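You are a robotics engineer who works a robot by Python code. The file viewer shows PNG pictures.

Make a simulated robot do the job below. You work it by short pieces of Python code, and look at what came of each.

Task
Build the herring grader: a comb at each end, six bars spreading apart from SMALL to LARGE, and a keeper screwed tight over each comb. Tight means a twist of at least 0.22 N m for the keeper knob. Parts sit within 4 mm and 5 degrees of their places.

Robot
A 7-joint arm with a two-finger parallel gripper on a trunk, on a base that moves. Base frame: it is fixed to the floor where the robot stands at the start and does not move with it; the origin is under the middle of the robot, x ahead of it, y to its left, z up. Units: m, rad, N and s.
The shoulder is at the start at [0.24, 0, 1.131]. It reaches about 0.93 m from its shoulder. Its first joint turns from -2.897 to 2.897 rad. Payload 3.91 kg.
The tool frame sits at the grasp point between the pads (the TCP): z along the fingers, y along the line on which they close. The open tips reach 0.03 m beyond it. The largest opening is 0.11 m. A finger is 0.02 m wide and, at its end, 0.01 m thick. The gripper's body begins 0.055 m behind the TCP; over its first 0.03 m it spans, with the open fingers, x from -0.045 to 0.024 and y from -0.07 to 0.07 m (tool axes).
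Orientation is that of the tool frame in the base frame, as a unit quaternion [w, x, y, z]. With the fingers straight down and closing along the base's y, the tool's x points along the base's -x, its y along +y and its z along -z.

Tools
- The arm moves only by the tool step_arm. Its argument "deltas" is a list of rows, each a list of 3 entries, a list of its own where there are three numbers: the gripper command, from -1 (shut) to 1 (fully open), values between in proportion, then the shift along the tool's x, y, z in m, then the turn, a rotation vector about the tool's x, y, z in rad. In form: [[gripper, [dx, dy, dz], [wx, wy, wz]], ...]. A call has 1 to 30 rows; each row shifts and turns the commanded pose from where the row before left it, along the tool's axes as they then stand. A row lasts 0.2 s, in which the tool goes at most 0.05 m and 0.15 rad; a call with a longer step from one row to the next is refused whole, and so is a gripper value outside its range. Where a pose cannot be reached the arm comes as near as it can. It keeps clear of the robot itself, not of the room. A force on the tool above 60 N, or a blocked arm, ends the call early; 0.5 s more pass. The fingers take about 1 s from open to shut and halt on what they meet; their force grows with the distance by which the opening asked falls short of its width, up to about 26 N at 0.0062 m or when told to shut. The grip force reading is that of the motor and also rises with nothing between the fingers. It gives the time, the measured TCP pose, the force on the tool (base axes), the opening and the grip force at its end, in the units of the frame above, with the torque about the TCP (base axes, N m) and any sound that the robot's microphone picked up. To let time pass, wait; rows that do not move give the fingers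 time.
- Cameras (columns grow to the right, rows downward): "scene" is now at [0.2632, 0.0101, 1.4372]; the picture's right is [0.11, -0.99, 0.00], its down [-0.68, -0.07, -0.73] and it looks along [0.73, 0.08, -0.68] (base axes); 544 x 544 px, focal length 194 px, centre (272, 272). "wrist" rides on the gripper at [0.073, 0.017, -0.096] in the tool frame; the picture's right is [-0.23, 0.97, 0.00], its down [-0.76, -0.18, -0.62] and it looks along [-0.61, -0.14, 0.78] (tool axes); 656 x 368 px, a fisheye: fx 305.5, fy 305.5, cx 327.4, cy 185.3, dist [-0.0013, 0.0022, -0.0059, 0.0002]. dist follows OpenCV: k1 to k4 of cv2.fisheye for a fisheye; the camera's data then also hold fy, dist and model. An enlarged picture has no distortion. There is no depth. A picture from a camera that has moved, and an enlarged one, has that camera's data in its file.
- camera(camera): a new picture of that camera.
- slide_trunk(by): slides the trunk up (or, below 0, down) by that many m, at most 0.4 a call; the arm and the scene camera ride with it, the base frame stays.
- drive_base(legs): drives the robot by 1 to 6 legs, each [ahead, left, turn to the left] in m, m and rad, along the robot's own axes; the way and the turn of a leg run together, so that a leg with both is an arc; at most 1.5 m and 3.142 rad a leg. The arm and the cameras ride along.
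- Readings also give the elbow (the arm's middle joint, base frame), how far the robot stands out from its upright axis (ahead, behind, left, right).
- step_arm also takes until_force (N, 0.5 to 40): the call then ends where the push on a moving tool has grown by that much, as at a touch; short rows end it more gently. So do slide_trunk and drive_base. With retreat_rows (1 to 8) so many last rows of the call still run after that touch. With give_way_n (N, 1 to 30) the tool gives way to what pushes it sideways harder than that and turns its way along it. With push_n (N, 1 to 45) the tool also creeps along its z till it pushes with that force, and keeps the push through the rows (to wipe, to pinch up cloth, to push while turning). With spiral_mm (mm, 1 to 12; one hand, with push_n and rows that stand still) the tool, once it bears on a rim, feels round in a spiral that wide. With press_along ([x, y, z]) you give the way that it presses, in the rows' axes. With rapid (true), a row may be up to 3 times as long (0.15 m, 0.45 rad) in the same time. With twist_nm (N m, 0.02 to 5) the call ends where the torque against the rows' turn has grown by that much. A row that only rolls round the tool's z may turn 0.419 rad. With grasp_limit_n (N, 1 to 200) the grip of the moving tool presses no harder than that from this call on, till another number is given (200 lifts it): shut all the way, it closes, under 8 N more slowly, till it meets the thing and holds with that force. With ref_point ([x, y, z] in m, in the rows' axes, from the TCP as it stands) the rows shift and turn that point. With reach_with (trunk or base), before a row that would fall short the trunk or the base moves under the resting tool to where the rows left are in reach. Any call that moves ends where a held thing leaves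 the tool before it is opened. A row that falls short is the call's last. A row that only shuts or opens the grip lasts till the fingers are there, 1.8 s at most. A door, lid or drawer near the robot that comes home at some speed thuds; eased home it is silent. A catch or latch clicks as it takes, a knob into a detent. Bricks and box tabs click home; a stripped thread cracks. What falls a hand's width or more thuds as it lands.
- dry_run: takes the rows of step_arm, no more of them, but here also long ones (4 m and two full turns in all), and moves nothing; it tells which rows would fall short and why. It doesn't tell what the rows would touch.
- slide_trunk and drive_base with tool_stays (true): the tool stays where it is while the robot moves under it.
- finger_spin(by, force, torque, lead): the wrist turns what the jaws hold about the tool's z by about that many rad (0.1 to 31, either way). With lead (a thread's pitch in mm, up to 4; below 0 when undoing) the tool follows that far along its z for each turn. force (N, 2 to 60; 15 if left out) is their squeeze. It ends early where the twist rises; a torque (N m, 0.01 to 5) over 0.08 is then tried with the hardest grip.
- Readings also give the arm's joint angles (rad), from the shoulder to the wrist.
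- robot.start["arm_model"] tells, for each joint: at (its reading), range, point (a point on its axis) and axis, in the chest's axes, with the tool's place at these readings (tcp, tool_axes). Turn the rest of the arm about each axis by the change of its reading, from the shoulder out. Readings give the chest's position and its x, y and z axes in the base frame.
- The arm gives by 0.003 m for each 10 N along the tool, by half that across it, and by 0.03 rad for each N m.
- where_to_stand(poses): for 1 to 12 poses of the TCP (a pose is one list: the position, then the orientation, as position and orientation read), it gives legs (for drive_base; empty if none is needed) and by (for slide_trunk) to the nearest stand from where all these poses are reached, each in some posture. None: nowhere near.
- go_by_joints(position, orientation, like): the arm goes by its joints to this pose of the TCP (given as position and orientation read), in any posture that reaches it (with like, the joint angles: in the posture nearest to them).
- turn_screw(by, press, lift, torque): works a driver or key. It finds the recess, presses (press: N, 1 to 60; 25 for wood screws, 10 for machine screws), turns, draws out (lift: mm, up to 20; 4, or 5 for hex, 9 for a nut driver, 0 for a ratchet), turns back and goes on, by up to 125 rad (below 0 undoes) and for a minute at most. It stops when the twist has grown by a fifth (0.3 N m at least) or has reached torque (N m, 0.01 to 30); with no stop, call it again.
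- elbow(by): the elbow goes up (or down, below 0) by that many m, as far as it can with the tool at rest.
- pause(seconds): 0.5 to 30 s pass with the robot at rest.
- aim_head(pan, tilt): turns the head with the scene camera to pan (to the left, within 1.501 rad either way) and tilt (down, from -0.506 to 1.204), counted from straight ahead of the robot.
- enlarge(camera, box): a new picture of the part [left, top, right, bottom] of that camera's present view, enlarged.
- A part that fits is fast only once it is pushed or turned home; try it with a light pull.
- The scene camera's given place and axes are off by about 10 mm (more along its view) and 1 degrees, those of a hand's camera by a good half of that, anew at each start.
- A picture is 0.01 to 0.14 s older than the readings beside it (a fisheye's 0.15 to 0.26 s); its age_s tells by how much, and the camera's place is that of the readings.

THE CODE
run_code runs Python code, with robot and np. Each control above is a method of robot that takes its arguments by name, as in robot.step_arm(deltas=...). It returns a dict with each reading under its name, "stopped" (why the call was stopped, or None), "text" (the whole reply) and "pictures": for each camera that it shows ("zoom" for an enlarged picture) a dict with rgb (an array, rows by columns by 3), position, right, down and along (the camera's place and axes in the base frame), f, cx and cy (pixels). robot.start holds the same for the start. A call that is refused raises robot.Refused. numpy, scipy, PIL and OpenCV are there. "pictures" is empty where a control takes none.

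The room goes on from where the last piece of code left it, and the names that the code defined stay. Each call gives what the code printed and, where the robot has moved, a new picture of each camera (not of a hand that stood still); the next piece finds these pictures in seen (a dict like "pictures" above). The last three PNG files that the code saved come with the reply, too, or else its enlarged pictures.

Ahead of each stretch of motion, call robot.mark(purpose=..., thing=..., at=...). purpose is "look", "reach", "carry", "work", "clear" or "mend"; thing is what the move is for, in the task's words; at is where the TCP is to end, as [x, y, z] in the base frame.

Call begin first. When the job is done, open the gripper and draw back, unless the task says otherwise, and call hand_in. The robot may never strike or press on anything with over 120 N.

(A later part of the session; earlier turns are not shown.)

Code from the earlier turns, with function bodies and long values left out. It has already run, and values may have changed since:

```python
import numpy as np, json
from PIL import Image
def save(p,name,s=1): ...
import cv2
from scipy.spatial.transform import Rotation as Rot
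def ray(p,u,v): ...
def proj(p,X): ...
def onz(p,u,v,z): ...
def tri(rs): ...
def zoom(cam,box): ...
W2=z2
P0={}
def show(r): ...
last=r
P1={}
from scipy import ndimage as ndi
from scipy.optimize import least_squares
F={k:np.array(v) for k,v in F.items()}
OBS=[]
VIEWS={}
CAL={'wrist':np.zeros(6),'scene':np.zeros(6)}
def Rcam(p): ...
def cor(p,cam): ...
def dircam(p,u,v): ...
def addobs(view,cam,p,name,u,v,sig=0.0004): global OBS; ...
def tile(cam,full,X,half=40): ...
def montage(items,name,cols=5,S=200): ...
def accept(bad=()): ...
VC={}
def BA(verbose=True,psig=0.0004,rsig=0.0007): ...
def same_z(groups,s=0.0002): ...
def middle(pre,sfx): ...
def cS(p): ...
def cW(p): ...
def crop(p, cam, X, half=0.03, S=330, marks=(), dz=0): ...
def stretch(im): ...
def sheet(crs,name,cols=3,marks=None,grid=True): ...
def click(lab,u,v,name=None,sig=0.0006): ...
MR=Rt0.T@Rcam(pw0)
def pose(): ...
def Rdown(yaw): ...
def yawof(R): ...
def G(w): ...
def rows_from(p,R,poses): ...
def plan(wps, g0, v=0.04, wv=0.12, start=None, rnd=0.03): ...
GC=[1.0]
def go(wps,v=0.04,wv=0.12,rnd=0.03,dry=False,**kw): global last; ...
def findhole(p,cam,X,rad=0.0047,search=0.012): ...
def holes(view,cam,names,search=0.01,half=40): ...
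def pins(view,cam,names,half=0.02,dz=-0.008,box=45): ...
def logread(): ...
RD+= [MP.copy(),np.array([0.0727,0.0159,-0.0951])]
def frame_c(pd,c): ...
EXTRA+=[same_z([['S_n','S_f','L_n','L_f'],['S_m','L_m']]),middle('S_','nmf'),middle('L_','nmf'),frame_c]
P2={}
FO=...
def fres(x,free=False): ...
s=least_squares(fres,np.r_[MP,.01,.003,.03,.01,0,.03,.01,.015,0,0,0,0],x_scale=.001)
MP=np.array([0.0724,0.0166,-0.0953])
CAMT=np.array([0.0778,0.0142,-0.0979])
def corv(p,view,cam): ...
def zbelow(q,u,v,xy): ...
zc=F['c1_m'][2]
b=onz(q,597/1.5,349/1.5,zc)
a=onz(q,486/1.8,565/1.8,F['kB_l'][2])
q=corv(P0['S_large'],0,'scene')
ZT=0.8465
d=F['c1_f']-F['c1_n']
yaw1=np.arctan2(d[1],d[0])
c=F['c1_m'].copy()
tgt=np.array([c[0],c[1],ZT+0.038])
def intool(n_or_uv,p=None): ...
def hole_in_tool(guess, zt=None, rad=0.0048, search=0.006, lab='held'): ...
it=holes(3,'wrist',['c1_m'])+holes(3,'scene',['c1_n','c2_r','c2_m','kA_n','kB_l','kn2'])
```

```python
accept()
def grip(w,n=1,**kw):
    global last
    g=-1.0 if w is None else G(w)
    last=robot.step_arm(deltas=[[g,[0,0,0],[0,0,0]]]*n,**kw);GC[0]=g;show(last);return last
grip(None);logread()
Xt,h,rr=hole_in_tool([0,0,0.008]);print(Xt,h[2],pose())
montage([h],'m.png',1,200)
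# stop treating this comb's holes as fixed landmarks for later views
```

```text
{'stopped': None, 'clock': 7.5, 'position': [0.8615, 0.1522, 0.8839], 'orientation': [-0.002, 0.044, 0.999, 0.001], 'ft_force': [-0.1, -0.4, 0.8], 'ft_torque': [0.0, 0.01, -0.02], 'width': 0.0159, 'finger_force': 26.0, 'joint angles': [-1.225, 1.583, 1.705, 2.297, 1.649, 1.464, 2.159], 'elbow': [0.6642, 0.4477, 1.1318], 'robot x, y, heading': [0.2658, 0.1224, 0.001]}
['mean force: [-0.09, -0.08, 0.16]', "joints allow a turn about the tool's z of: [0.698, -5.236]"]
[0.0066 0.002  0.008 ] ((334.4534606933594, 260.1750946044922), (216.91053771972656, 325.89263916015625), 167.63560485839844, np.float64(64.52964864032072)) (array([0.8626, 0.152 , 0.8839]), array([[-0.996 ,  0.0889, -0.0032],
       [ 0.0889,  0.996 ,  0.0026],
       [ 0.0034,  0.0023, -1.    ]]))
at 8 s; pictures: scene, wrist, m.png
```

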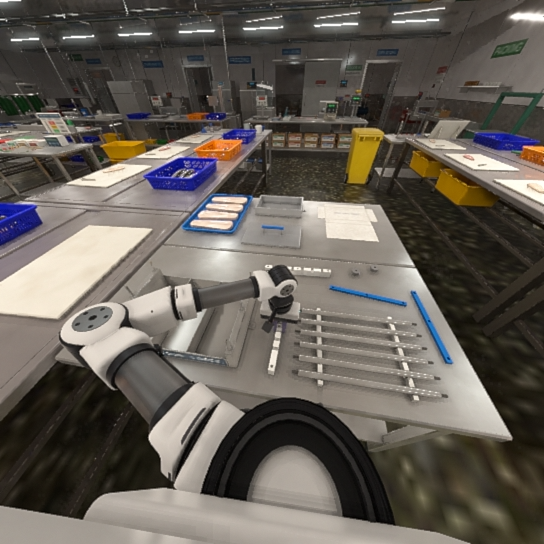

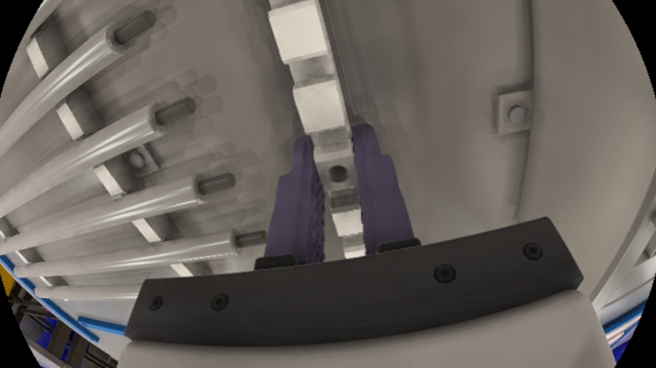

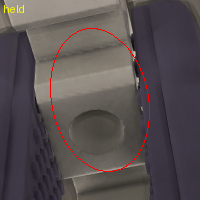

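```python
BA(verbose=['S_','L_','c1'],psig=0.0007,rsig=0.0015)
def fyaw():
    m=F['S_m']-F['L_m'];a=F['S_f']-F['S_n']+F['L_f']-F['L_n']
    return 0.6*np.arctan2(-m[0],m[1])+0.4*np.arctan2(a[1],a[0])
YF=fyaw();print(np.degrees(YF))
p,R=pose();S=F['S_m']
wp=[(p+[0,0,0.15],Rdown(yaw1),-1),([p[0],0.23,1.075],Rdown(YF),-1),([S[0]-0.002,S[1]-0.10,1.07],Rdown(YF),-1),([S[0]-0.002,S[1]-0.04,1.055],Rdown(YF),-1)]
go(wp,dry=True)
robot.mark(purpose='carry',thing='narrow comb',at=[float(S[0]),float(S[1]),0.975])
r=go(wp);logread()
sheet(pins(4,'wrist',['S_m','S_f'])+pins(4,'scene',['S_n','S_m','S_f','L_n','L_m','L_f']),'p.png',4)
```

```text
wrist [-0.0024 -0.0073  0.0039 -0.0035 -0.0021 -0.0048] +- [0.0018 0.0017 0.002  0.0004 0.0008 0.0009]
scene [-0.0049 -0.0048  0.0057 -0.005   0.002  -0.0106] +- [0.0016 0.002  0.0019 0.0013 0.0013 0.0013]
rms mm 0.12276330262764545 worst [(1, 'w', 'c2_l', np.float64(0.33)), (0, 's', 'S_n', np.float64(0.32)), (0, 's', 'S_f', np.float64(0.26)), (0, 's', 'kn1', np.float64(0.24)), (0, 's', 'kA_n', np.float64(0.24))]
L_f [1.001  0.2678 0.9835] [1.3333 1.0588 1.4575] 2
L_m [0.8728 0.2734 0.9897] [1.2083 0.9272 1.4059] 3
L_n [0.7445 0.2791 0.9835] [1.1525 0.909  1.4638] 2
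S_f [1.0179 0.6477 0.9835] [1.8083 1.672  1.4691] 2
S_m [0.8896 0.6534 0.9896] [1.7546 1.6353 1.4218] 2
S_n [0.7613 0.6591 0.9835] [1.7424 1.6629 1.4776] 2
c1_f [0.9901 0.1404 0.8764] [1.185  0.9006 1.341 ] 2
c1_m [0.8621 0.152  0.8764] [1.0139 0.7722 1.357 ] 4
c1_n [0.7342 0.1636 0.8764] [0.9467 0.7815 1.3642] 3
view corr max [0.0028 0.0013 0.0022 0.0015 0.0018 0.0009]
-2.532938151250835
17 would fall short: row 13, 14, 15, 16, 17 (row 13: joint 6, 7 at its end (1 is at the shoulder); short by 0.023 m and 0.0 rad; another posture of the arm reaches the last pose; with reach_with the robot looks for a place from which the rows are in reach)
{'stopped': None, 'clock': 10.8, 'position': [0.8786, 0.4594, 1.0741], 'orientation': [0.004, 0.023, 1.0, 0.001], 'ft_force': [-0.6, -0.7, -1.8], 'ft_torque': [-0.01, 0.0, 0.03], 'width': 0.0159, 'finger_force': 26.3, 'joint angles': [-1.538, 1.529, 1.134, 1.721, 1.548, 2.004, 3.011], 'elbow': [0.5491, 0.4824, 1.1242], 'robot x, y, heading': [0.2658, 0.1224, 0.001]}
['out of reach, approached as far as the arm can: row 13 (row 13: joint 6, 7 at its end (1 is at the shoulder); short by 0.021 m and 0.0 rad)', "joints allow a turn about the tool's z of: [0.0, -5.934]"]
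err mm [  -9.454  -155.0658   18.7629] rot deg [ 0.0778 -0.4696 -0.1162]
at 11 s; pictures: scene, wrist, p.png
```

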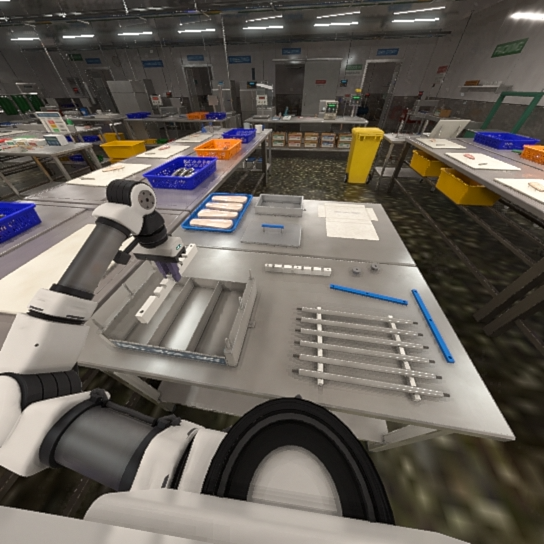

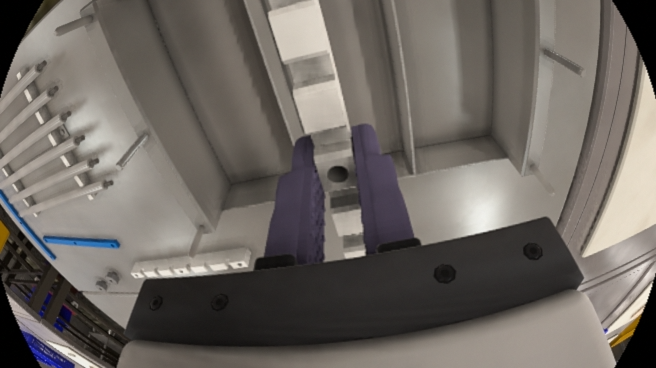

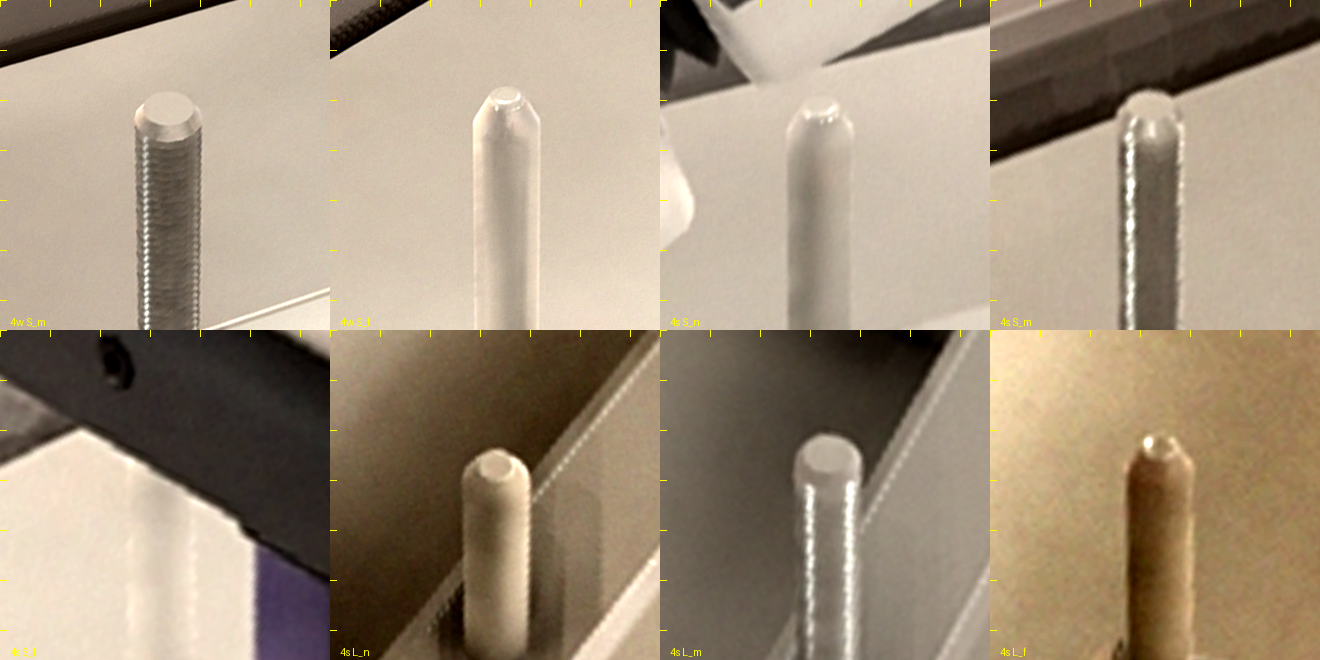

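```python
for lab,uv in {'4w S_m':(168,109),'4w S_f':(176,96),'4s S_n':(160,107),'4s S_m':(160,106),'4s L_n':(166,135),'4s L_m':(168,124),'4s L_f':(170,115)}.items(): click(lab,*uv)
it=holes(4,'wrist',['c2_l','c2_m','c2_r','kB_l','kB_m','kn1','kn2'])+holes(4,'scene',['c2_l','c2_m','c2_r','kA_n','kB_l','kn2'])
montage(it,'m.png',7,160)
sheet(pins(4,'wrist',['L_n','L_m','L_f']),'p.png',4)
def toolcam(p):
    q=dict(p);c=CAL['wrist'];q['position']=MP+MR@c[3:];q['right'],q['down'],q['along']=(MR@Rot.from_rotvec(c[:3]).as_matrix()).T;return q
def rectify(q,O,ex,ey,hx,hy,res):
    nx,ny=int(2*hx/res),int(2*hy/res)
    a,b=np.meshgrid((np.arange(nx)+.5)*res-hx,(np.arange(ny)+.5)*res-hy)
    d=np.array(O)+a[...,None]*np.array(ex)+b[...,None]*np.array(ey)-q['position']
    x,y,z=d@q['right'],d@q['down'],d@q['along']
    return cv2.remap(q['rgb'],(q['cx']+q['f']*x/z-.5).astype('f4'),(q['cy']+q['f']*y/z-.5).astype('f4'),cv2.INTER_CUBIC)
def circfit(im,res,r0,search):
    g=ndi.gaussian_filter(np.log(im.astype(float).sum(2)+10),1.2);th=np.linspace(0,2*np.pi,90,endpoint=False);H,W_=g.shape
    def sc(x):
        a=[ndi.map_coordinates(g,[x[1]+(x[2]+k)*np.sin(th)-.5,x[0]+(x[2]+k)*np.cos(th)-.5],order=1,mode='nearest') for k in(-2,2)]
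        return -np.sqrt(np.abs(a[1]-a[0])+0.002).mean()
    s=search/res
    best=min(((sc([W_/2+i,H/2+j,r]),W_/2+i,H/2+j,r) for i in np.arange(-s,s+1,2) for j in np.arange(-s,s+1,2) for r in r0/res*np.array([.95,1,1.05])))
    from scipy.optimize import minimize
    x=minimize(sc,best[1:],method='Nelder-Mead',options=dict(initial_simplex=np.array(best[1:])+np.vstack([np.zeros(3),np.eye(3)]))).x
    return x
def heldhole(zt,r0=0.0046,name='h.png',search=0.003,x0=0.0):
    fw=robot.camera(camera='wrist')['pictures']['wrist'];u,v=proj(toolcam(fw),[x0,0,zt])
    q=toolcam(zoom('wrist',[u-55,v-55,u+55,v+55]));res=0.0001
    im=rectify(q,[x0,0,zt],[0,1,0],[-1,0,0],0.016,0.016,res);x=circfit(im,res,r0,search)
    im2=cv2.resize(stretch(im),None,fx=2,fy=2,interpolation=cv2.INTER_CUBIC);cv2.circle(im2,(int(round(x[0]*2*16-8)),int(round(x[1]*2*16-8))),int(x[2]*2*16),(255,0,0),1,cv2.LINE_AA,4)
    Image.fromarray(im2).save(name)
    X=np.array([x0-(x[1]*res-0.016),x[0]*res-0.016,zt]);print('hole in tool',X,'dia',2*x[2]*res);return X
H1=heldhole(0.0075)
S=F['S_m']
for yw in (YF+np.pi-1e-3,):
    wp=[([S[0],S[1]-0.13,1.07],Rdown(YF+1.9),-1),([S[0],S[1]+0.0-0.04,1.055],Rdown(yw),-1)]
    go(wp,wv=0.14,dry=True)
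```

```text
hole in tool [0.0006 0.0001 0.0075] dia 0.009310852009946654
24 every row is in reach
at 11 s; pictures: scene, wrist, m.png, p.png, h.png
```

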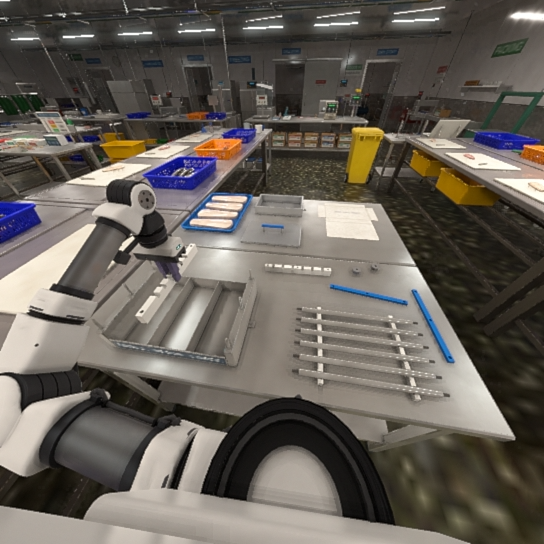

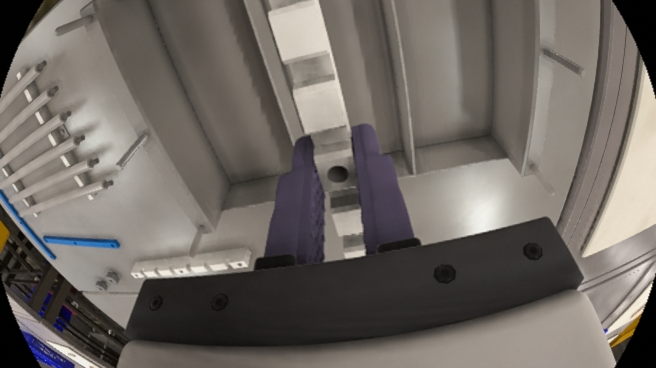

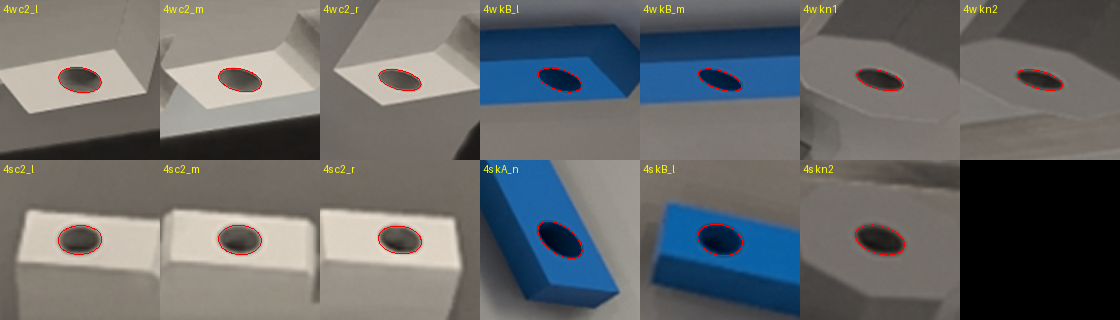

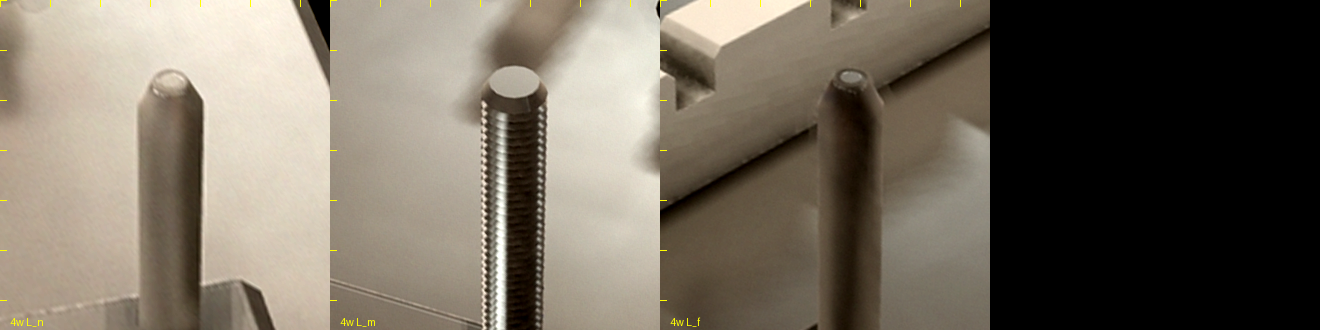

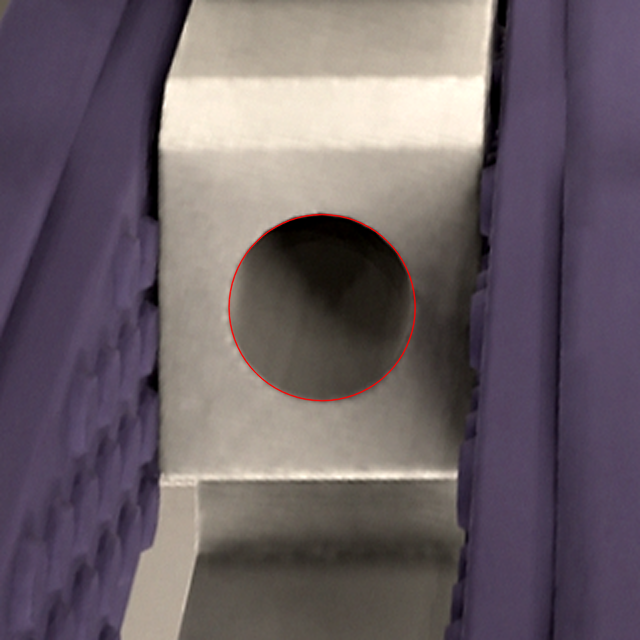

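```python
accept()
for lab,uv in {'4w L_n':(170,81),'4w L_m':(184.5,81.5),'4w L_f':(191,77)}.items(): click(lab,*uv,sig=0.0005)
BA(verbose=['S_','L_'],psig=0.0007,rsig=0.0015);YF=fyaw();print(np.degrees(YF))
def safe(wps,v=0.04,wv=0.12,rnd=0.03,**kw):
    rows=plan(wps,GC[0],v,wv,rnd=rnd)
    if len(rows)>30:
        chk=[]
        p,R=pose();ps=[]
        for g,a,b in rows: p=p+R@a;R=R@Rot.from_rotvec(b).as_matrix();ps.append((g,p,R))
        chk=rows_from(*pose(),ps[len(ps)%2==0::2])
    else: chk=rows
    t=robot.dry_run(deltas=chk)['text']
    if 'every row is in reach' not in t: print('NOT MOVED',len(rows),t);return None
    print(len(rows),'rows');r=go(wps,v,wv,rnd,**kw);logread();return r
S=F['S_m']
wp=[([S[0],S[1]-0.11,1.07],Rdown(YF+1.9),-1),([S[0],S[1]-0.03,1.05],Rdown(YF+np.pi),-1)]
robot.mark(purpose='carry',thing='narrow comb',at=[float(S[0]),float(S[1]),0.975])
r=safe(wp,wv=0.14)
sheet(pins(5,'wrist',['S_m','S_n','L_m','L_n'])+pins(5,'scene',['S_n','S_m','L_n','L_f']),'p.png',4)
```

```text
wrist [-0.0011 -0.0059  0.0041 -0.0035 -0.0021 -0.0048] +- [0.0014 0.0014 0.0015 0.0004 0.0008 0.0009]
scene [-0.0056 -0.0058  0.0064 -0.0043  0.0014 -0.0103] +- [0.0012 0.0015 0.0014 0.001  0.0012 0.0012]
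rms mm 0.13017094957736713 worst [(0, 's', 'L_f', np.float64(0.38)), (1, 's', 'S_m', np.float64(0.33)), (1, 'w', 'c2_l', np.float64(0.31)), (1, 's', 'S_f', np.float64(0.29)), (0, 's', 'S_m', np.float64(0.27))]
L_f [0.9993 0.267  0.9853] [0.9821 0.747  1.1609] 4
L_m [0.8715 0.2727 0.9914] [0.9039 0.6588 1.1494] 5
L_n [0.7438 0.2784 0.9854] [0.8805 0.6474 1.1591] 4
S_f [1.0164 0.6467 0.9854] [1.2484 1.076  1.1693] 3
S_m [0.8886 0.6524 0.9914] [1.1968 1.029  1.1617] 4
S_n [0.7608 0.6582 0.9854] [1.2013 1.0173 1.181 ] 3
view corr max [0.0025 0.0015 0.002  0.0015 0.0019 0.0016]
-2.569749259907085
24 rows
{'stopped': None, 'clock': 16.0, 'position': [0.89, 0.6252, 1.0488], 'orientation': [0.001, 1.0, -0.022, -0.005], 'ft_force': [0.8, 1.4, -1.7], 'ft_torque': [-0.01, -0.02, 0.0], 'width': 0.0159, 'finger_force': 26.0, 'joint angles': [-1.491, 1.871, 1.669, 1.129, 1.258, 1.623, 0.415], 'elbow': [0.5673, 0.4644, 1.2235], 'robot x, y, heading': [0.2658, 0.1224, 0.001]}
["joints allow a turn about the tool's z of: [2.618, -2.618]"]
err mm [ 2.4479  1.9723 -2.7399] rot deg [-0.1938  0.6567 -0.0005]
at 16 s; pictures: scene, wrist, p.png
```

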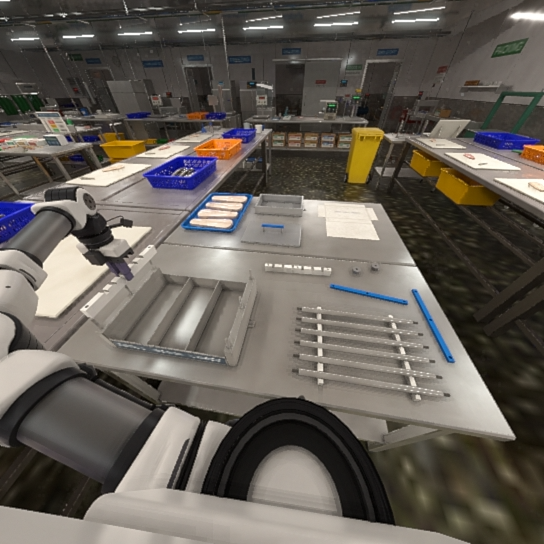

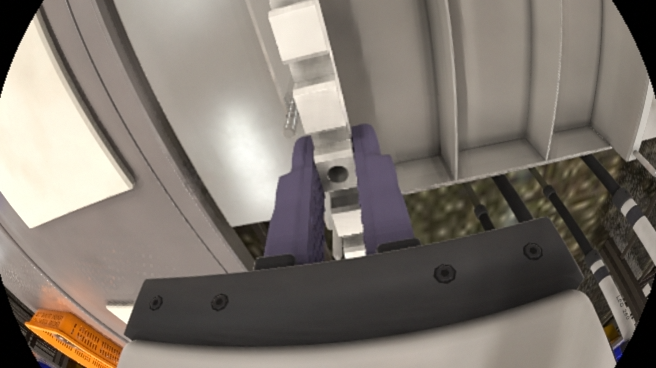

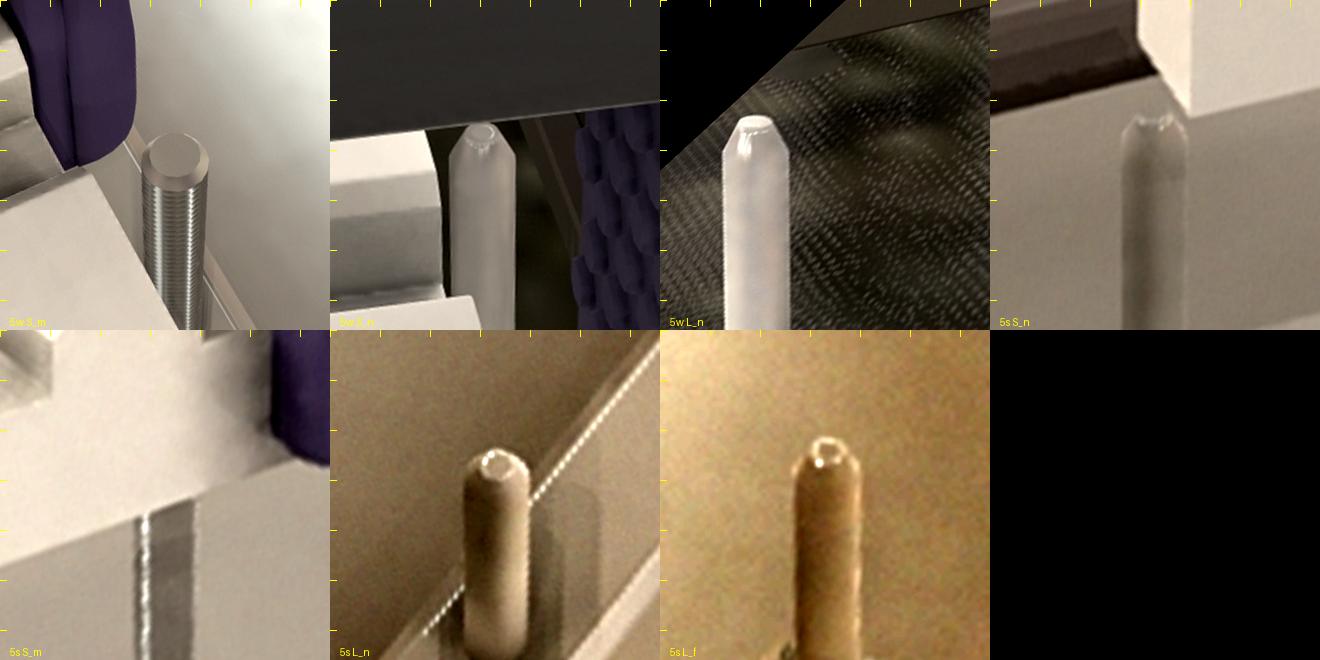

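```python
for lab,uv in {'5w S_m':(175,155),'5w S_n':(152,131),'5w L_n':(96,122),'5s S_n':(164,121),'5s L_n':(167,135),'5s L_f':(168,122)}.items(): click(lab,*uv,sig=0.0006)
BA(verbose=['S_','L_'],psig=0.0007,rsig=0.0015);YF=fyaw();print(np.degrees(YF))
print(np.array(RD))
def truepose(view):
    P,R=VIEWS[(view,'wrist')];c=CAL['wrist'];t=c+VC[(view,'wrist')]
    Pc=P+R@t[3:];Rc=R@Rot.from_rotvec(t[:3]).as_matrix()
    Rt=Rc@(MR@Rot.from_rotvec(c[:3]).as_matrix()).T
    return Pc-Rt@(MP+MR@c[3:]),Rt
for k,v in VC.items(): print(k,v)
pt,Rt=truepose(5);print(pt,pose()[0],np.degrees(Rot.from_matrix(Rt@Rdown(YF+np.pi).T).as_rotvec()))
for n in['S_n','S_m','S_f']: print(n,Rt.T@(F[n]-pt))
H1=heldhole(0.0075)
# comb direction in the tool
fw=robot.camera(camera='wrist')['pictures']['wrist']
qa=toolcam(zoom('wrist',[250,0,390,140]));qb=toolcam(zoom('wrist',[280,140,410,270]))
ia=rectify(qa,[0.04,0,0.0075],[0,1,0],[-1,0,0],0.015,0.04,0.0001);ib=rectify(qb,[-0.04,0,0.0075],[0,1,0],[-1,0,0],0.015,0.04,0.0001)
im=np.hstack([ia,ib]).copy()
for x in(70,230,370,530): im[::4,x]=(255,0,0)
Image.fromarray(im).save('a.png')
save(zoom('scene',[70,235,170,335]),'b.png',1.8)
```

```text
wrist [-0.0018 -0.0072  0.0059 -0.0033 -0.0011 -0.0039] +- [0.0013 0.0013 0.0015 0.0003 0.0007 0.0008]
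scene [-0.0051 -0.0055  0.0071 -0.0038  0.0005 -0.0095] +- [0.0012 0.0014 0.0013 0.0009 0.0011 0.001 ]
rms mm 0.13397932561048548 worst [(1, 's', 'S_m', np.float64(0.4)), (0, 's', 'S_m', np.float64(0.37)), (0, 's', 'L_f', np.float64(0.36)), (1, 'w', 'c2_l', np.float64(0.35)), (1, 's', 'S_f', np.float64(0.29))]
L_f [1.0012 0.2664 0.9854] [0.5737 0.5297 1.1338] 5
L_m [0.8733 0.2722 0.9915] [0.4993 0.463  1.1208] 5
L_n [0.7455 0.278  0.9855] [0.5012 0.4817 1.1264] 6
S_f [1.0184 0.6463 0.9855] [0.6805 0.6573 1.1324] 3
S_m [0.8905 0.6522 0.9916] [0.6254 0.6122 1.1306] 5
S_n [0.7627 0.6579 0.9855] [0.6705 0.6328 1.1333] 5
view corr max [0.0025 0.0024 0.0102 0.0017 0.0019 0.0017]
-2.5905744544919402
[[ 0.0716  0.0169 -0.0951]
 [ 0.0727  0.0159 -0.0951]
 [ 0.0713  0.0162 -0.0942]
 [ 0.0713  0.0164 -0.0954]
 [ 0.0712  0.0165 -0.0953]
 [ 0.0728  0.0155 -0.095 ]
 [ 0.0735  0.0173 -0.0938]]
(1, 'wrist') [ 0.0025  0.0002 -0.0001 -0.0017 -0.0019 -0.0017]
(1, 'scene') [-0.0008 -0.     -0.      0.0001  0.0003 -0.001 ]
(0, 'scene') [ 0.0003  0.0003 -0.0002  0.0004 -0.0001  0.0002]
(0, 'wrist') [-0.0021 -0.0005  0.0008  0.0003  0.0008  0.0007]
(2, 'wrist') [-0.0011 -0.0004 -0.0029 -0.0002  0.0003 -0.0006]
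(2, 'scene') [ 0.0003  0.0002  0.     -0.0002  0.     -0.0003]
(3, 'wrist') [-0.0007  0.0004  0.      0.0007  0.0015  0.    ]
(3, 'scene') [ 0.     -0.      0.0002 -0.0001 -0.0001  0.0002]
(4, 'wrist') [ 0.0023  0.0024 -0.002   0.0006 -0.0003  0.0016]
(4, 'scene') [-0.0004 -0.0001 -0.0002 -0.0002  0.      0.0009]
(5, 'wrist') [-0.0005 -0.0024  0.0102 -0.      0.0002  0.0007]
(5, 'scene') [ 0.0005 -0.0004  0.0003 -0.     -0.0001 -0.0001]
[0.8905 0.6249 1.0469] [0.891  0.6244 1.0473] [-0.4341  0.7564 -0.5188]
S_n [-0.1286 -0.0265  0.0628]
S_m [-0.0007 -0.0277  0.0551]
S_f [ 0.1274 -0.0288  0.0595]
hole in tool [-0.0007  0.      0.0075] dia 0.009239639740401168
at 16 s; pictures: h.png, a.png, b.png
```

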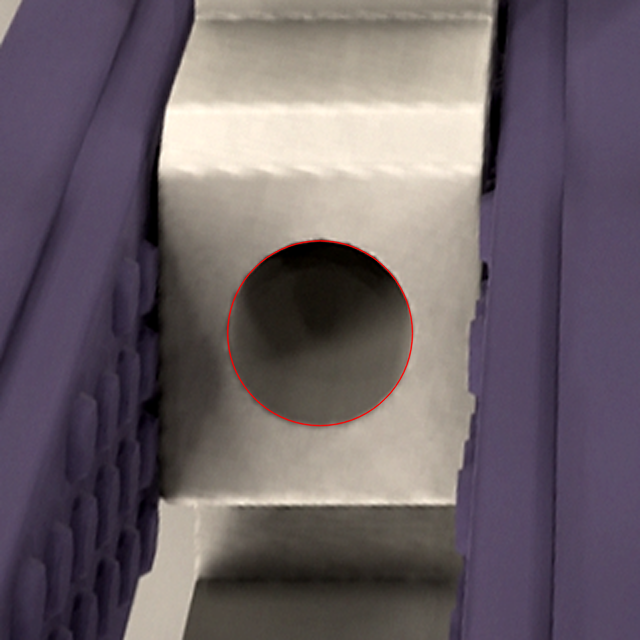

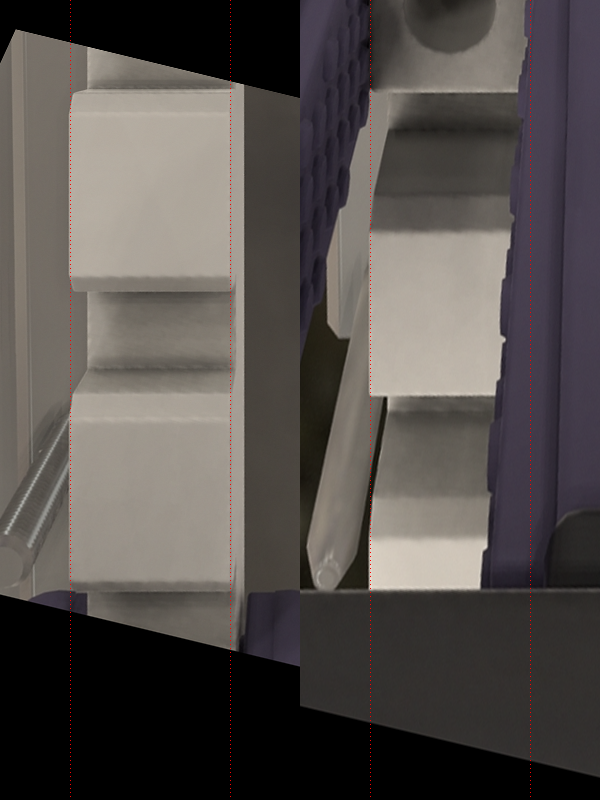

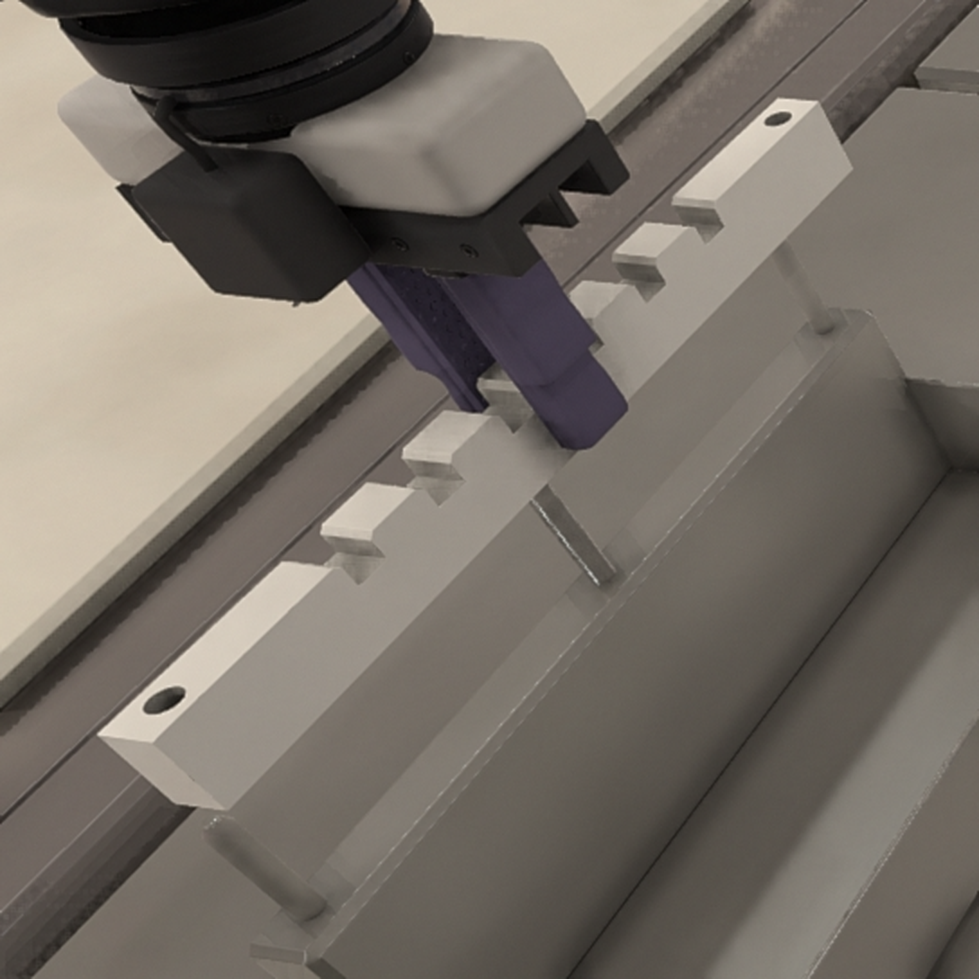

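```python
BA(verbose=['S_','L_'],psig=0.0007,rsig=0.003);YF=fyaw();print(np.degrees(YF))
HS=np.linalg.norm(F['S_f']-F['S_n'])/2;print(HS)
pt,Rt=truepose(5);H1=heldhole(0.0075)
def heldends(view,H,pt,Rt,search=0.005):
    fs=robot.camera(camera='scene')['pictures']['scene'];out=[]
    for s in(-1,1):
        Xt=H+[s*HS,0,0];X=pt+Rt@Xt;p=tile('scene',fs,X,40);h=findhole(p,'scene',X,0.0046,search)
        q=corv(p,view,'scene');o,d=ray(q,*h[0]);Xo=o+d*(X[2]-o[2])/d[2]
        print(s,'pred',X,'seen',Xo,'diff mm',(Xo-X)*1000);out.append((str(s),p,h))
    return out
it=heldends(5,H1,pt,Rt);montage(it,'m.png',2,200)
print(pt,pose()[0],np.degrees(Rot.from_matrix(Rt@Rdown(YF+np.pi).T).as_rotvec()))
for n in['S_n','S_m','S_f']: print(n,Rt.T@(F[n]-pt))
for k,v in VC.items(): print(k,v)
```

```text
wrist [-0.0025 -0.0065  0.0054 -0.0033 -0.001  -0.0039] +- [0.0018 0.0017 0.0019 0.0004 0.0007 0.0008]
scene [-0.0053 -0.0063  0.0062 -0.0034  0.0001 -0.0094] +- [0.0016 0.0018 0.0017 0.001  0.0011 0.0011]
rms mm 0.13323938589458945 worst [(0, 's', 'L_f', np.float64(0.39)), (1, 'w', 'c2_l', np.float64(0.34)), (1, 's', 'S_m', np.float64(0.34)), (0, 's', 'S_m', np.float64(0.33)), (0, 's', 'kn1', np.float64(0.3))]
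L_f [1.0013 0.2667 0.9855] [0.6048 0.5475 1.146 ] 5
L_m [0.8734 0.2723 0.9915] [0.5217 0.4838 1.132 ] 5
L_n [0.7456 0.278  0.9855] [0.5159 0.5148 1.1404] 6
S_f [1.0181 0.6466 0.9856] [0.7099 0.6892 1.1466] 3
S_m [0.8902 0.6523 0.9915] [0.6503 0.6364 1.1425] 5
S_n [0.7623 0.6579 0.9856] [0.7043 0.6594 1.1511] 5
view corr max [0.004  0.0035 0.0102 0.0017 0.0013 0.0014]
-2.531387771071102
0.12800085337148126
hole in tool [-0.0008  0.0001  0.0075] dia 0.009252989025100697
-1 pred [0.7618 0.6319 1.0412] seen [0.7653 0.6343 1.0412] diff mm [3.5198 2.3419 0.    ]
1 pred [1.0173 0.6179 1.038 ] seen [1.0232 0.6228 1.038 ] diff mm [5.8941 4.9875 0.    ]
[0.8905 0.625  1.0471] [0.891  0.6244 1.0473] [-0.3911  0.7452 -0.6197]
S_n [-0.129  -0.0263  0.0629]
S_m [-0.0011 -0.0277  0.0553]
S_f [ 0.127  -0.0291  0.0596]
(1, 'wrist') [ 0.004   0.0003 -0.0007 -0.0017 -0.001  -0.0014]
(1, 'scene') [-0.0011 -0.0001 -0.      0.0001  0.0001 -0.001 ]
(0, 'scene') [ 0.0004  0.0005 -0.0002  0.0005 -0.0001  0.0002]
(0, 'wrist') [-0.0034 -0.0012  0.0007  0.0004  0.0004  0.0007]
(2, 'wrist') [-0.0006 -0.0006 -0.0034 -0.0002  0.0004 -0.0005]
(2, 'scene') [ 0.0003  0.0002 -0.     -0.0003  0.0001 -0.0003]
(3, 'wrist') [-0.0027  0.0014  0.0001  0.0006  0.0013  0.    ]
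(3, 'scene') [-0.     -0.0001  0.0002 -0.0001 -0.0001  0.0002]
(4, 'wrist') [ 0.0032  0.0025 -0.0025  0.0005 -0.0004  0.0014]
(4, 'scene') [-0.0005 -0.0001 -0.0002 -0.0003  0.      0.0009]
(5, 'wrist') [-0.0006 -0.0035  0.0102  0.      0.0003  0.0006]
(5, 'scene') [ 0.0007 -0.0006  0.0006  0.      0.     -0.0001]
at 16 s; pictures: h.png, m.png
```

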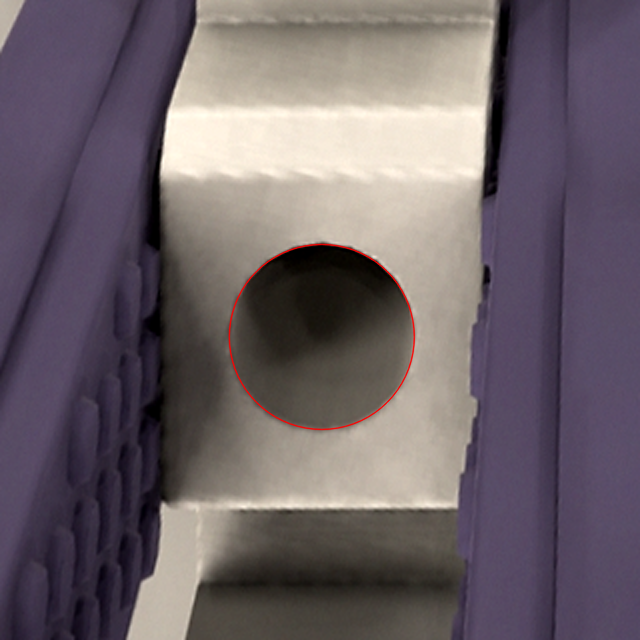

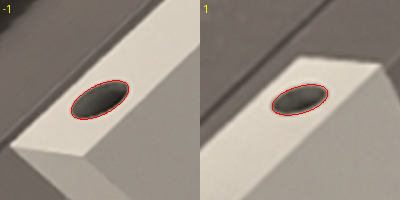

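```python
TP={}   # view -> (pos,R) read tool pose
RP={0:np.array(robot.start['position']),1:np.array([0.8153,-0.1591,1.1575]),2:np.array([0.7989,0.161,1.0606]),3:np.array([0.8616,0.1522,0.8838]),4:np.array([0.8786,0.4594,1.0741]),5:np.array([0.89,0.6252,1.0488])}
TT={};SV={}
def readpose(v):
    P,R=VIEWS[(v,'wrist')];Rt=R@MR.T;p=P-Rt@MP
    return ((p+RP[v])/2 if v in RP else p),Rt
TSIG=np.array([.0025,.0025,.005,.001,.001,.001])
def BA2(verbose=(),views=None):
    O=[o for o in OBS if views is None or o[0] in views]
    names=sorted({o[2] for o in O});N=len(names);ni={n:i for i,n in enumerate(names)}
    tv=sorted({o[0] for o in O if (o[0],'wrist') in VIEWS});sv=sorted({o[0] for o in O if o[1]=='scene'})
    ti={v:i for i,v in enumerate(tv)};si={v:i for i,v in enumerate(sv)}
    Tp=np.array([readpose(v)[0] for v in tv]);TR=np.array([readpose(v)[1] for v in tv])
    Sp=np.array([VIEWS[(v,'scene')][0] for v in sv]);SR=np.array([VIEWS[(v,'scene')][1] for v in sv])
    oi=np.array([ni[o[2]] for o in O]);isw=np.array([o[1]=='wrist' for o in O]);held=np.array([o[2].startswith('T') for o in O])
    ot=np.array([ti.get(o[0],0) for o in O]);os_=np.array([si.get(o[0],0) for o in O])
    D=np.array([o[3] for o in O]);sg=np.array([o[4] for o in O])
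    e1=np.cross(D,[0,1,0]);e1/=np.linalg.norm(e1,axis=1)[:,None];e2=np.cross(D,e1)
    G0=np.array([F[n] for n in names]);a=12+3*N;b=a+6*len(tv)
    x0=np.concatenate([CAL['wrist'],CAL['scene'],G0.ravel(),np.zeros(6*len(tv)+6*len(sv))])
    def parts(x):
        pts=x[12:a].reshape(-1,3);dt=x[a:b].reshape(-1,6);ds=x[b:].reshape(-1,6)
        Rt=Rot.from_rotvec(dt[:,:3]).as_matrix()@TR;pt=Tp+dt[:,3:]
        Rw=Rt@(MR@Rot.from_rotvec(x[:3]).as_matrix());pw=pt+Rt@(MP+MR@x[3:6])
        c=x[6:12]+ds;Rs=SR@Rot.from_rotvec(c[:,:3]).as_matrix();ps=Sp+np.einsum('vij,vj->vi',SR,c[:,3:])
        X=np.where(held[:,None],pt[ot]+np.einsum('oij,oj->oi',Rt[ot],pts[oi]),pts[oi])
        R=np.where(isw[:,None,None],Rw[ot],Rs[os_]);P=np.where(isw[:,None],pw[ot],ps[os_])
        d=np.einsum('oji,oj->oi',R,X-P);L=np.linalg.norm(d,axis=1);d=d/L[:,None]
        return pts,dt,ds,np.stack([(d*e1).sum(1),(d*e2).sum(1)],1),L,pt,Rt,pw,Rw,ps,Rs
    def res(x):
        pts,dt,ds,e,L,pt,Rt=parts(x)[:7]
        r=[(e/sg[:,None]).ravel(),x[:3]/0.008,x[3:6]/0.005,x[6:9]/0.015,x[9:12]/0.01,(dt/TSIG).ravel(),(ds/np.array([.0015]*3+[.0007]*3)).ravel(),((pts-G0)/0.05).ravel()]
        pd={n:pts[i] for n,i in ni.items()}
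        for v,i in ti.items(): pd[v]=(pt[i],Rt[i])
        for f in EXTRA: r.append(np.atleast_1d(f(pd,x[:6])))
        return np.concatenate(r)
    s=least_squares(res,x0,x_scale=0.001,loss='soft_l1',f_scale=3,max_nfev=25)
    x=s.x;pts,dt,ds,e,L,pt,Rt,pw,Rw,ps,Rs=parts(x)
    CAL['wrist']=x[:6].copy();CAL['scene']=x[6:12].copy()
    sd=np.sqrt(np.diag(np.linalg.inv(s.jac.T@s.jac)))
    for n,i in ni.items(): F[n]=pts[i].copy()
    for v,i in ti.items(): TT[v]=(pt[i],Rt[i],dt[i]);SV[(v,'wrist')]=(pw[i],Rw[i])
    for v,i in si.items(): SV[(v,'scene')]=(ps[i],Rs[i])
    em=np.linalg.norm(e,axis=1)*L*1000
    print('cal',CAL['wrist'],CAL['scene'],'cam in tool',MP+MR@CAL['wrist'][3:])
    print('rms mm %.2f'%np.sqrt((em**2).mean()),'worst',[(O[i][0],O[i][1][0],O[i][2],float(round(em[i],2))) for i in np.argsort(-em)[:4]])
    for n,i in ni.items():
        if any(n.startswith(v) for v in verbose): print(n,pts[i],np.round(sd[12+3*i:15+3*i]*1000,1))
    for v in tv[-6:]: print('view',v,'rot deg',np.round(np.degrees(TT[v][2][:3]),2),'mm',np.round(TT[v][2][3:]*1000,1))
def corv(p,view,cam):
    q=dict(p);q['position'],R=SV[(view,cam)];q['right'],q['down'],q['along']=R.T;return q
def addheld(view,name,Xt,sig=0.0006):
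    # a wrist observation of a held point, found under the present calibration
    fw=robot.camera(camera='wrist')['pictures']['wrist'];addobs(view,'wrist',fw,name,*proj(toolcam(fw),Xt),sig=sig);F[name]=np.array(Xt)
def heldmodel(tag,src,gview,hs=True):
    def f(pd,c):
        k=['T'+tag+s for s in('a','m','b')]
        if k[1] not in pd: return []
        m=pd[k[1]];r=[m[1]/0.0003]
        if gview in pd and src in pd:
            X=pd[gview][1].T@(pd[src]-pd[gview][0]);r+=[(X[0]-m[0])/0.0004,(X[2]-m[2])/0.0004]
        hs_=np.linalg.norm(pd['S_f']-pd['S_n'])/2
        for kk,s in((k[0],-1),(k[2],1)):
            if kk in pd: r+=list((pd[kk]-m-[s*hs_,0,0])/np.array([.0002,.0002,.0006]))
        if k[0] in pd and k[2] in pd: r+=list((pd[k[0]]+pd[k[2]]-2*m)/0.0002)
        return r
    return f
addheld(5,'Tc1m',H1)
for (lab,p,h),n,s in zip(it,['Tc1a','Tc1b'],(-1,1)): F[n]=H1+[s*HS,0,0];addobs(5,'scene',p,n,*h[0])
EXTRA.append(heldmodel('c1','c1_m',3))
BA2(['S_','L_','T','c1_m']);YF=fyaw()
pt,Rt,_=TT[5];print(pt,pose()[0],np.degrees(Rot.from_matrix(Rt@Rdown(YF+np.pi).T).as_rotvec()))
for n in['S_n','S_m','S_f']: print(n,Rt.T@(F[n]-pt))
```

```text
cal [-0.001  -0.009   0.0096 -0.0035 -0.0016 -0.0043] [-0.0053 -0.0041  0.0087 -0.0048  0.0009 -0.0105] cam in tool [ 0.077   0.0141 -0.0977]
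rms mm 0.13 worst [(1, 's', 'S_m', 0.37), (0, 's', 'L_f', 0.35), (5, 's', 'Tc1b', 0.34), (0, 's', 'S_m', 0.33)]
L_f [1.0002 0.2663 0.9856] [0.7 0.6 1.2]
L_m [0.8724 0.2724 0.9917] [0.6 0.5 1.2]
L_n [0.7446 0.2785 0.9857] [0.6 0.6 1.2]
S_f [1.0184 0.6464 0.9858] [0.8 0.8 1.2]
S_m [0.8905 0.6525 0.9917] [0.8 0.8 1.2]
S_n [0.7627 0.6585 0.9858] [0.8 0.8 1.2]
Tc1a [-0.1261  0.0001  0.0053] [0.7 0.3 1.2]
Tc1b [0.1297 0.     0.0051] [0.7 0.3 1.2]
Tc1m [0.0018 0.0001 0.0052] [0.6 0.2 1.1]
c1_m [0.8615 0.1516 0.8787] [0.7 0.5 1.2]
view 0 rot deg [-0.01 -0.11  0.12] mm [1.  0.5 0. ]
view 1 rot deg [0.05 0.1  0.16] mm [-4.4 -1.3 -0. ]
view 2 rot deg [-0.18 -0.02  0.24] mm [-0.1 -0.1  0.7]
view 3 rot deg [ 0. -0.  0.] mm [2.  0.3 0.6]
view 4 rot deg [0.02 0.1  0.28] mm [ 0.8  0.6 -1.4]
view 5 rot deg [-0.13 -0.02 -0.54] mm [-0.7 -0.  -0.1]
[0.8898 0.6248 1.0479] [0.891  0.6244 1.0473] [-0.3215  0.6355 -0.3789]
S_n [-0.1281 -0.0272  0.0633]
S_m [-0.0002 -0.0281  0.056 ]
S_f [ 0.1278 -0.0289  0.0606]
at 16 s; pictures: none, as the robot has not moved
```

```python
P5={}
P5['w1']=zoom('wrist',[400,110,510,220]);P5['w2']=zoom('wrist',[505,100,615,210]);P5['s1']=zoom('scene',[100,295,190,385]);P5['s2']=zoom('scene',[165,300,255,390])
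M=Image.new('RGB',(1312,656));M.paste(Image.fromarray(stretch(P5['w1']['rgb'])),(0,0));M.paste(Image.fromarray(stretch(P5['w2']['rgb'])),(656,0));M.save('a.png')
save(P5['s1'],'b.png',1.8);save(P5['s2'],'c.png',1.8)
fw=robot.camera(camera='wrist')['pictures']['wrist']
qa=toolcam(zoom('wrist',[260,40,370,150]))
ia=rectify(qa,[0.03,0,0.0075],[0,1,0],[-1,0,0],0.015,0.005,0.00005).astype(float).sum(2).mean(0)
g=np.gradient(ndi.gaussian_filter1d(ia,1.5));i=np.argsort(-np.abs(g))[:14];print(sorted([(round((k+.5)*.05-15,2),round(g[k],1)) for k in i]),qa['position'])
```

```text
[(np.float64(-8.32), np.float64(9.8)), (np.float64(-8.27), np.float64(20.5)), (np.float64(-8.22), np.float64(30.1)), (np.float64(-8.18), np.float64(32.5)), (np.float64(-8.12), np.float64(26.4)), (np.float64(-8.07), np.float64(16.1)), (np.float64(7.93), np.float64(-8.3)), (np.float64(9.23), np.float64(-17.9)), (np.float64(9.28), np.float64(-37.9)), (np.float64(9.33), np.float64(-55.4)), (np.float64(9.38), np.float64(-58.5)), (np.float64(9.43), np.float64(-44.9)), (np.float64(9.48), np.float64(-24.4)), (np.float64(9.53), np.float64(-8.4))] [ 0.077   0.0141 -0.0977]
at 16 s; pictures: a.png, b.png, c.png
```

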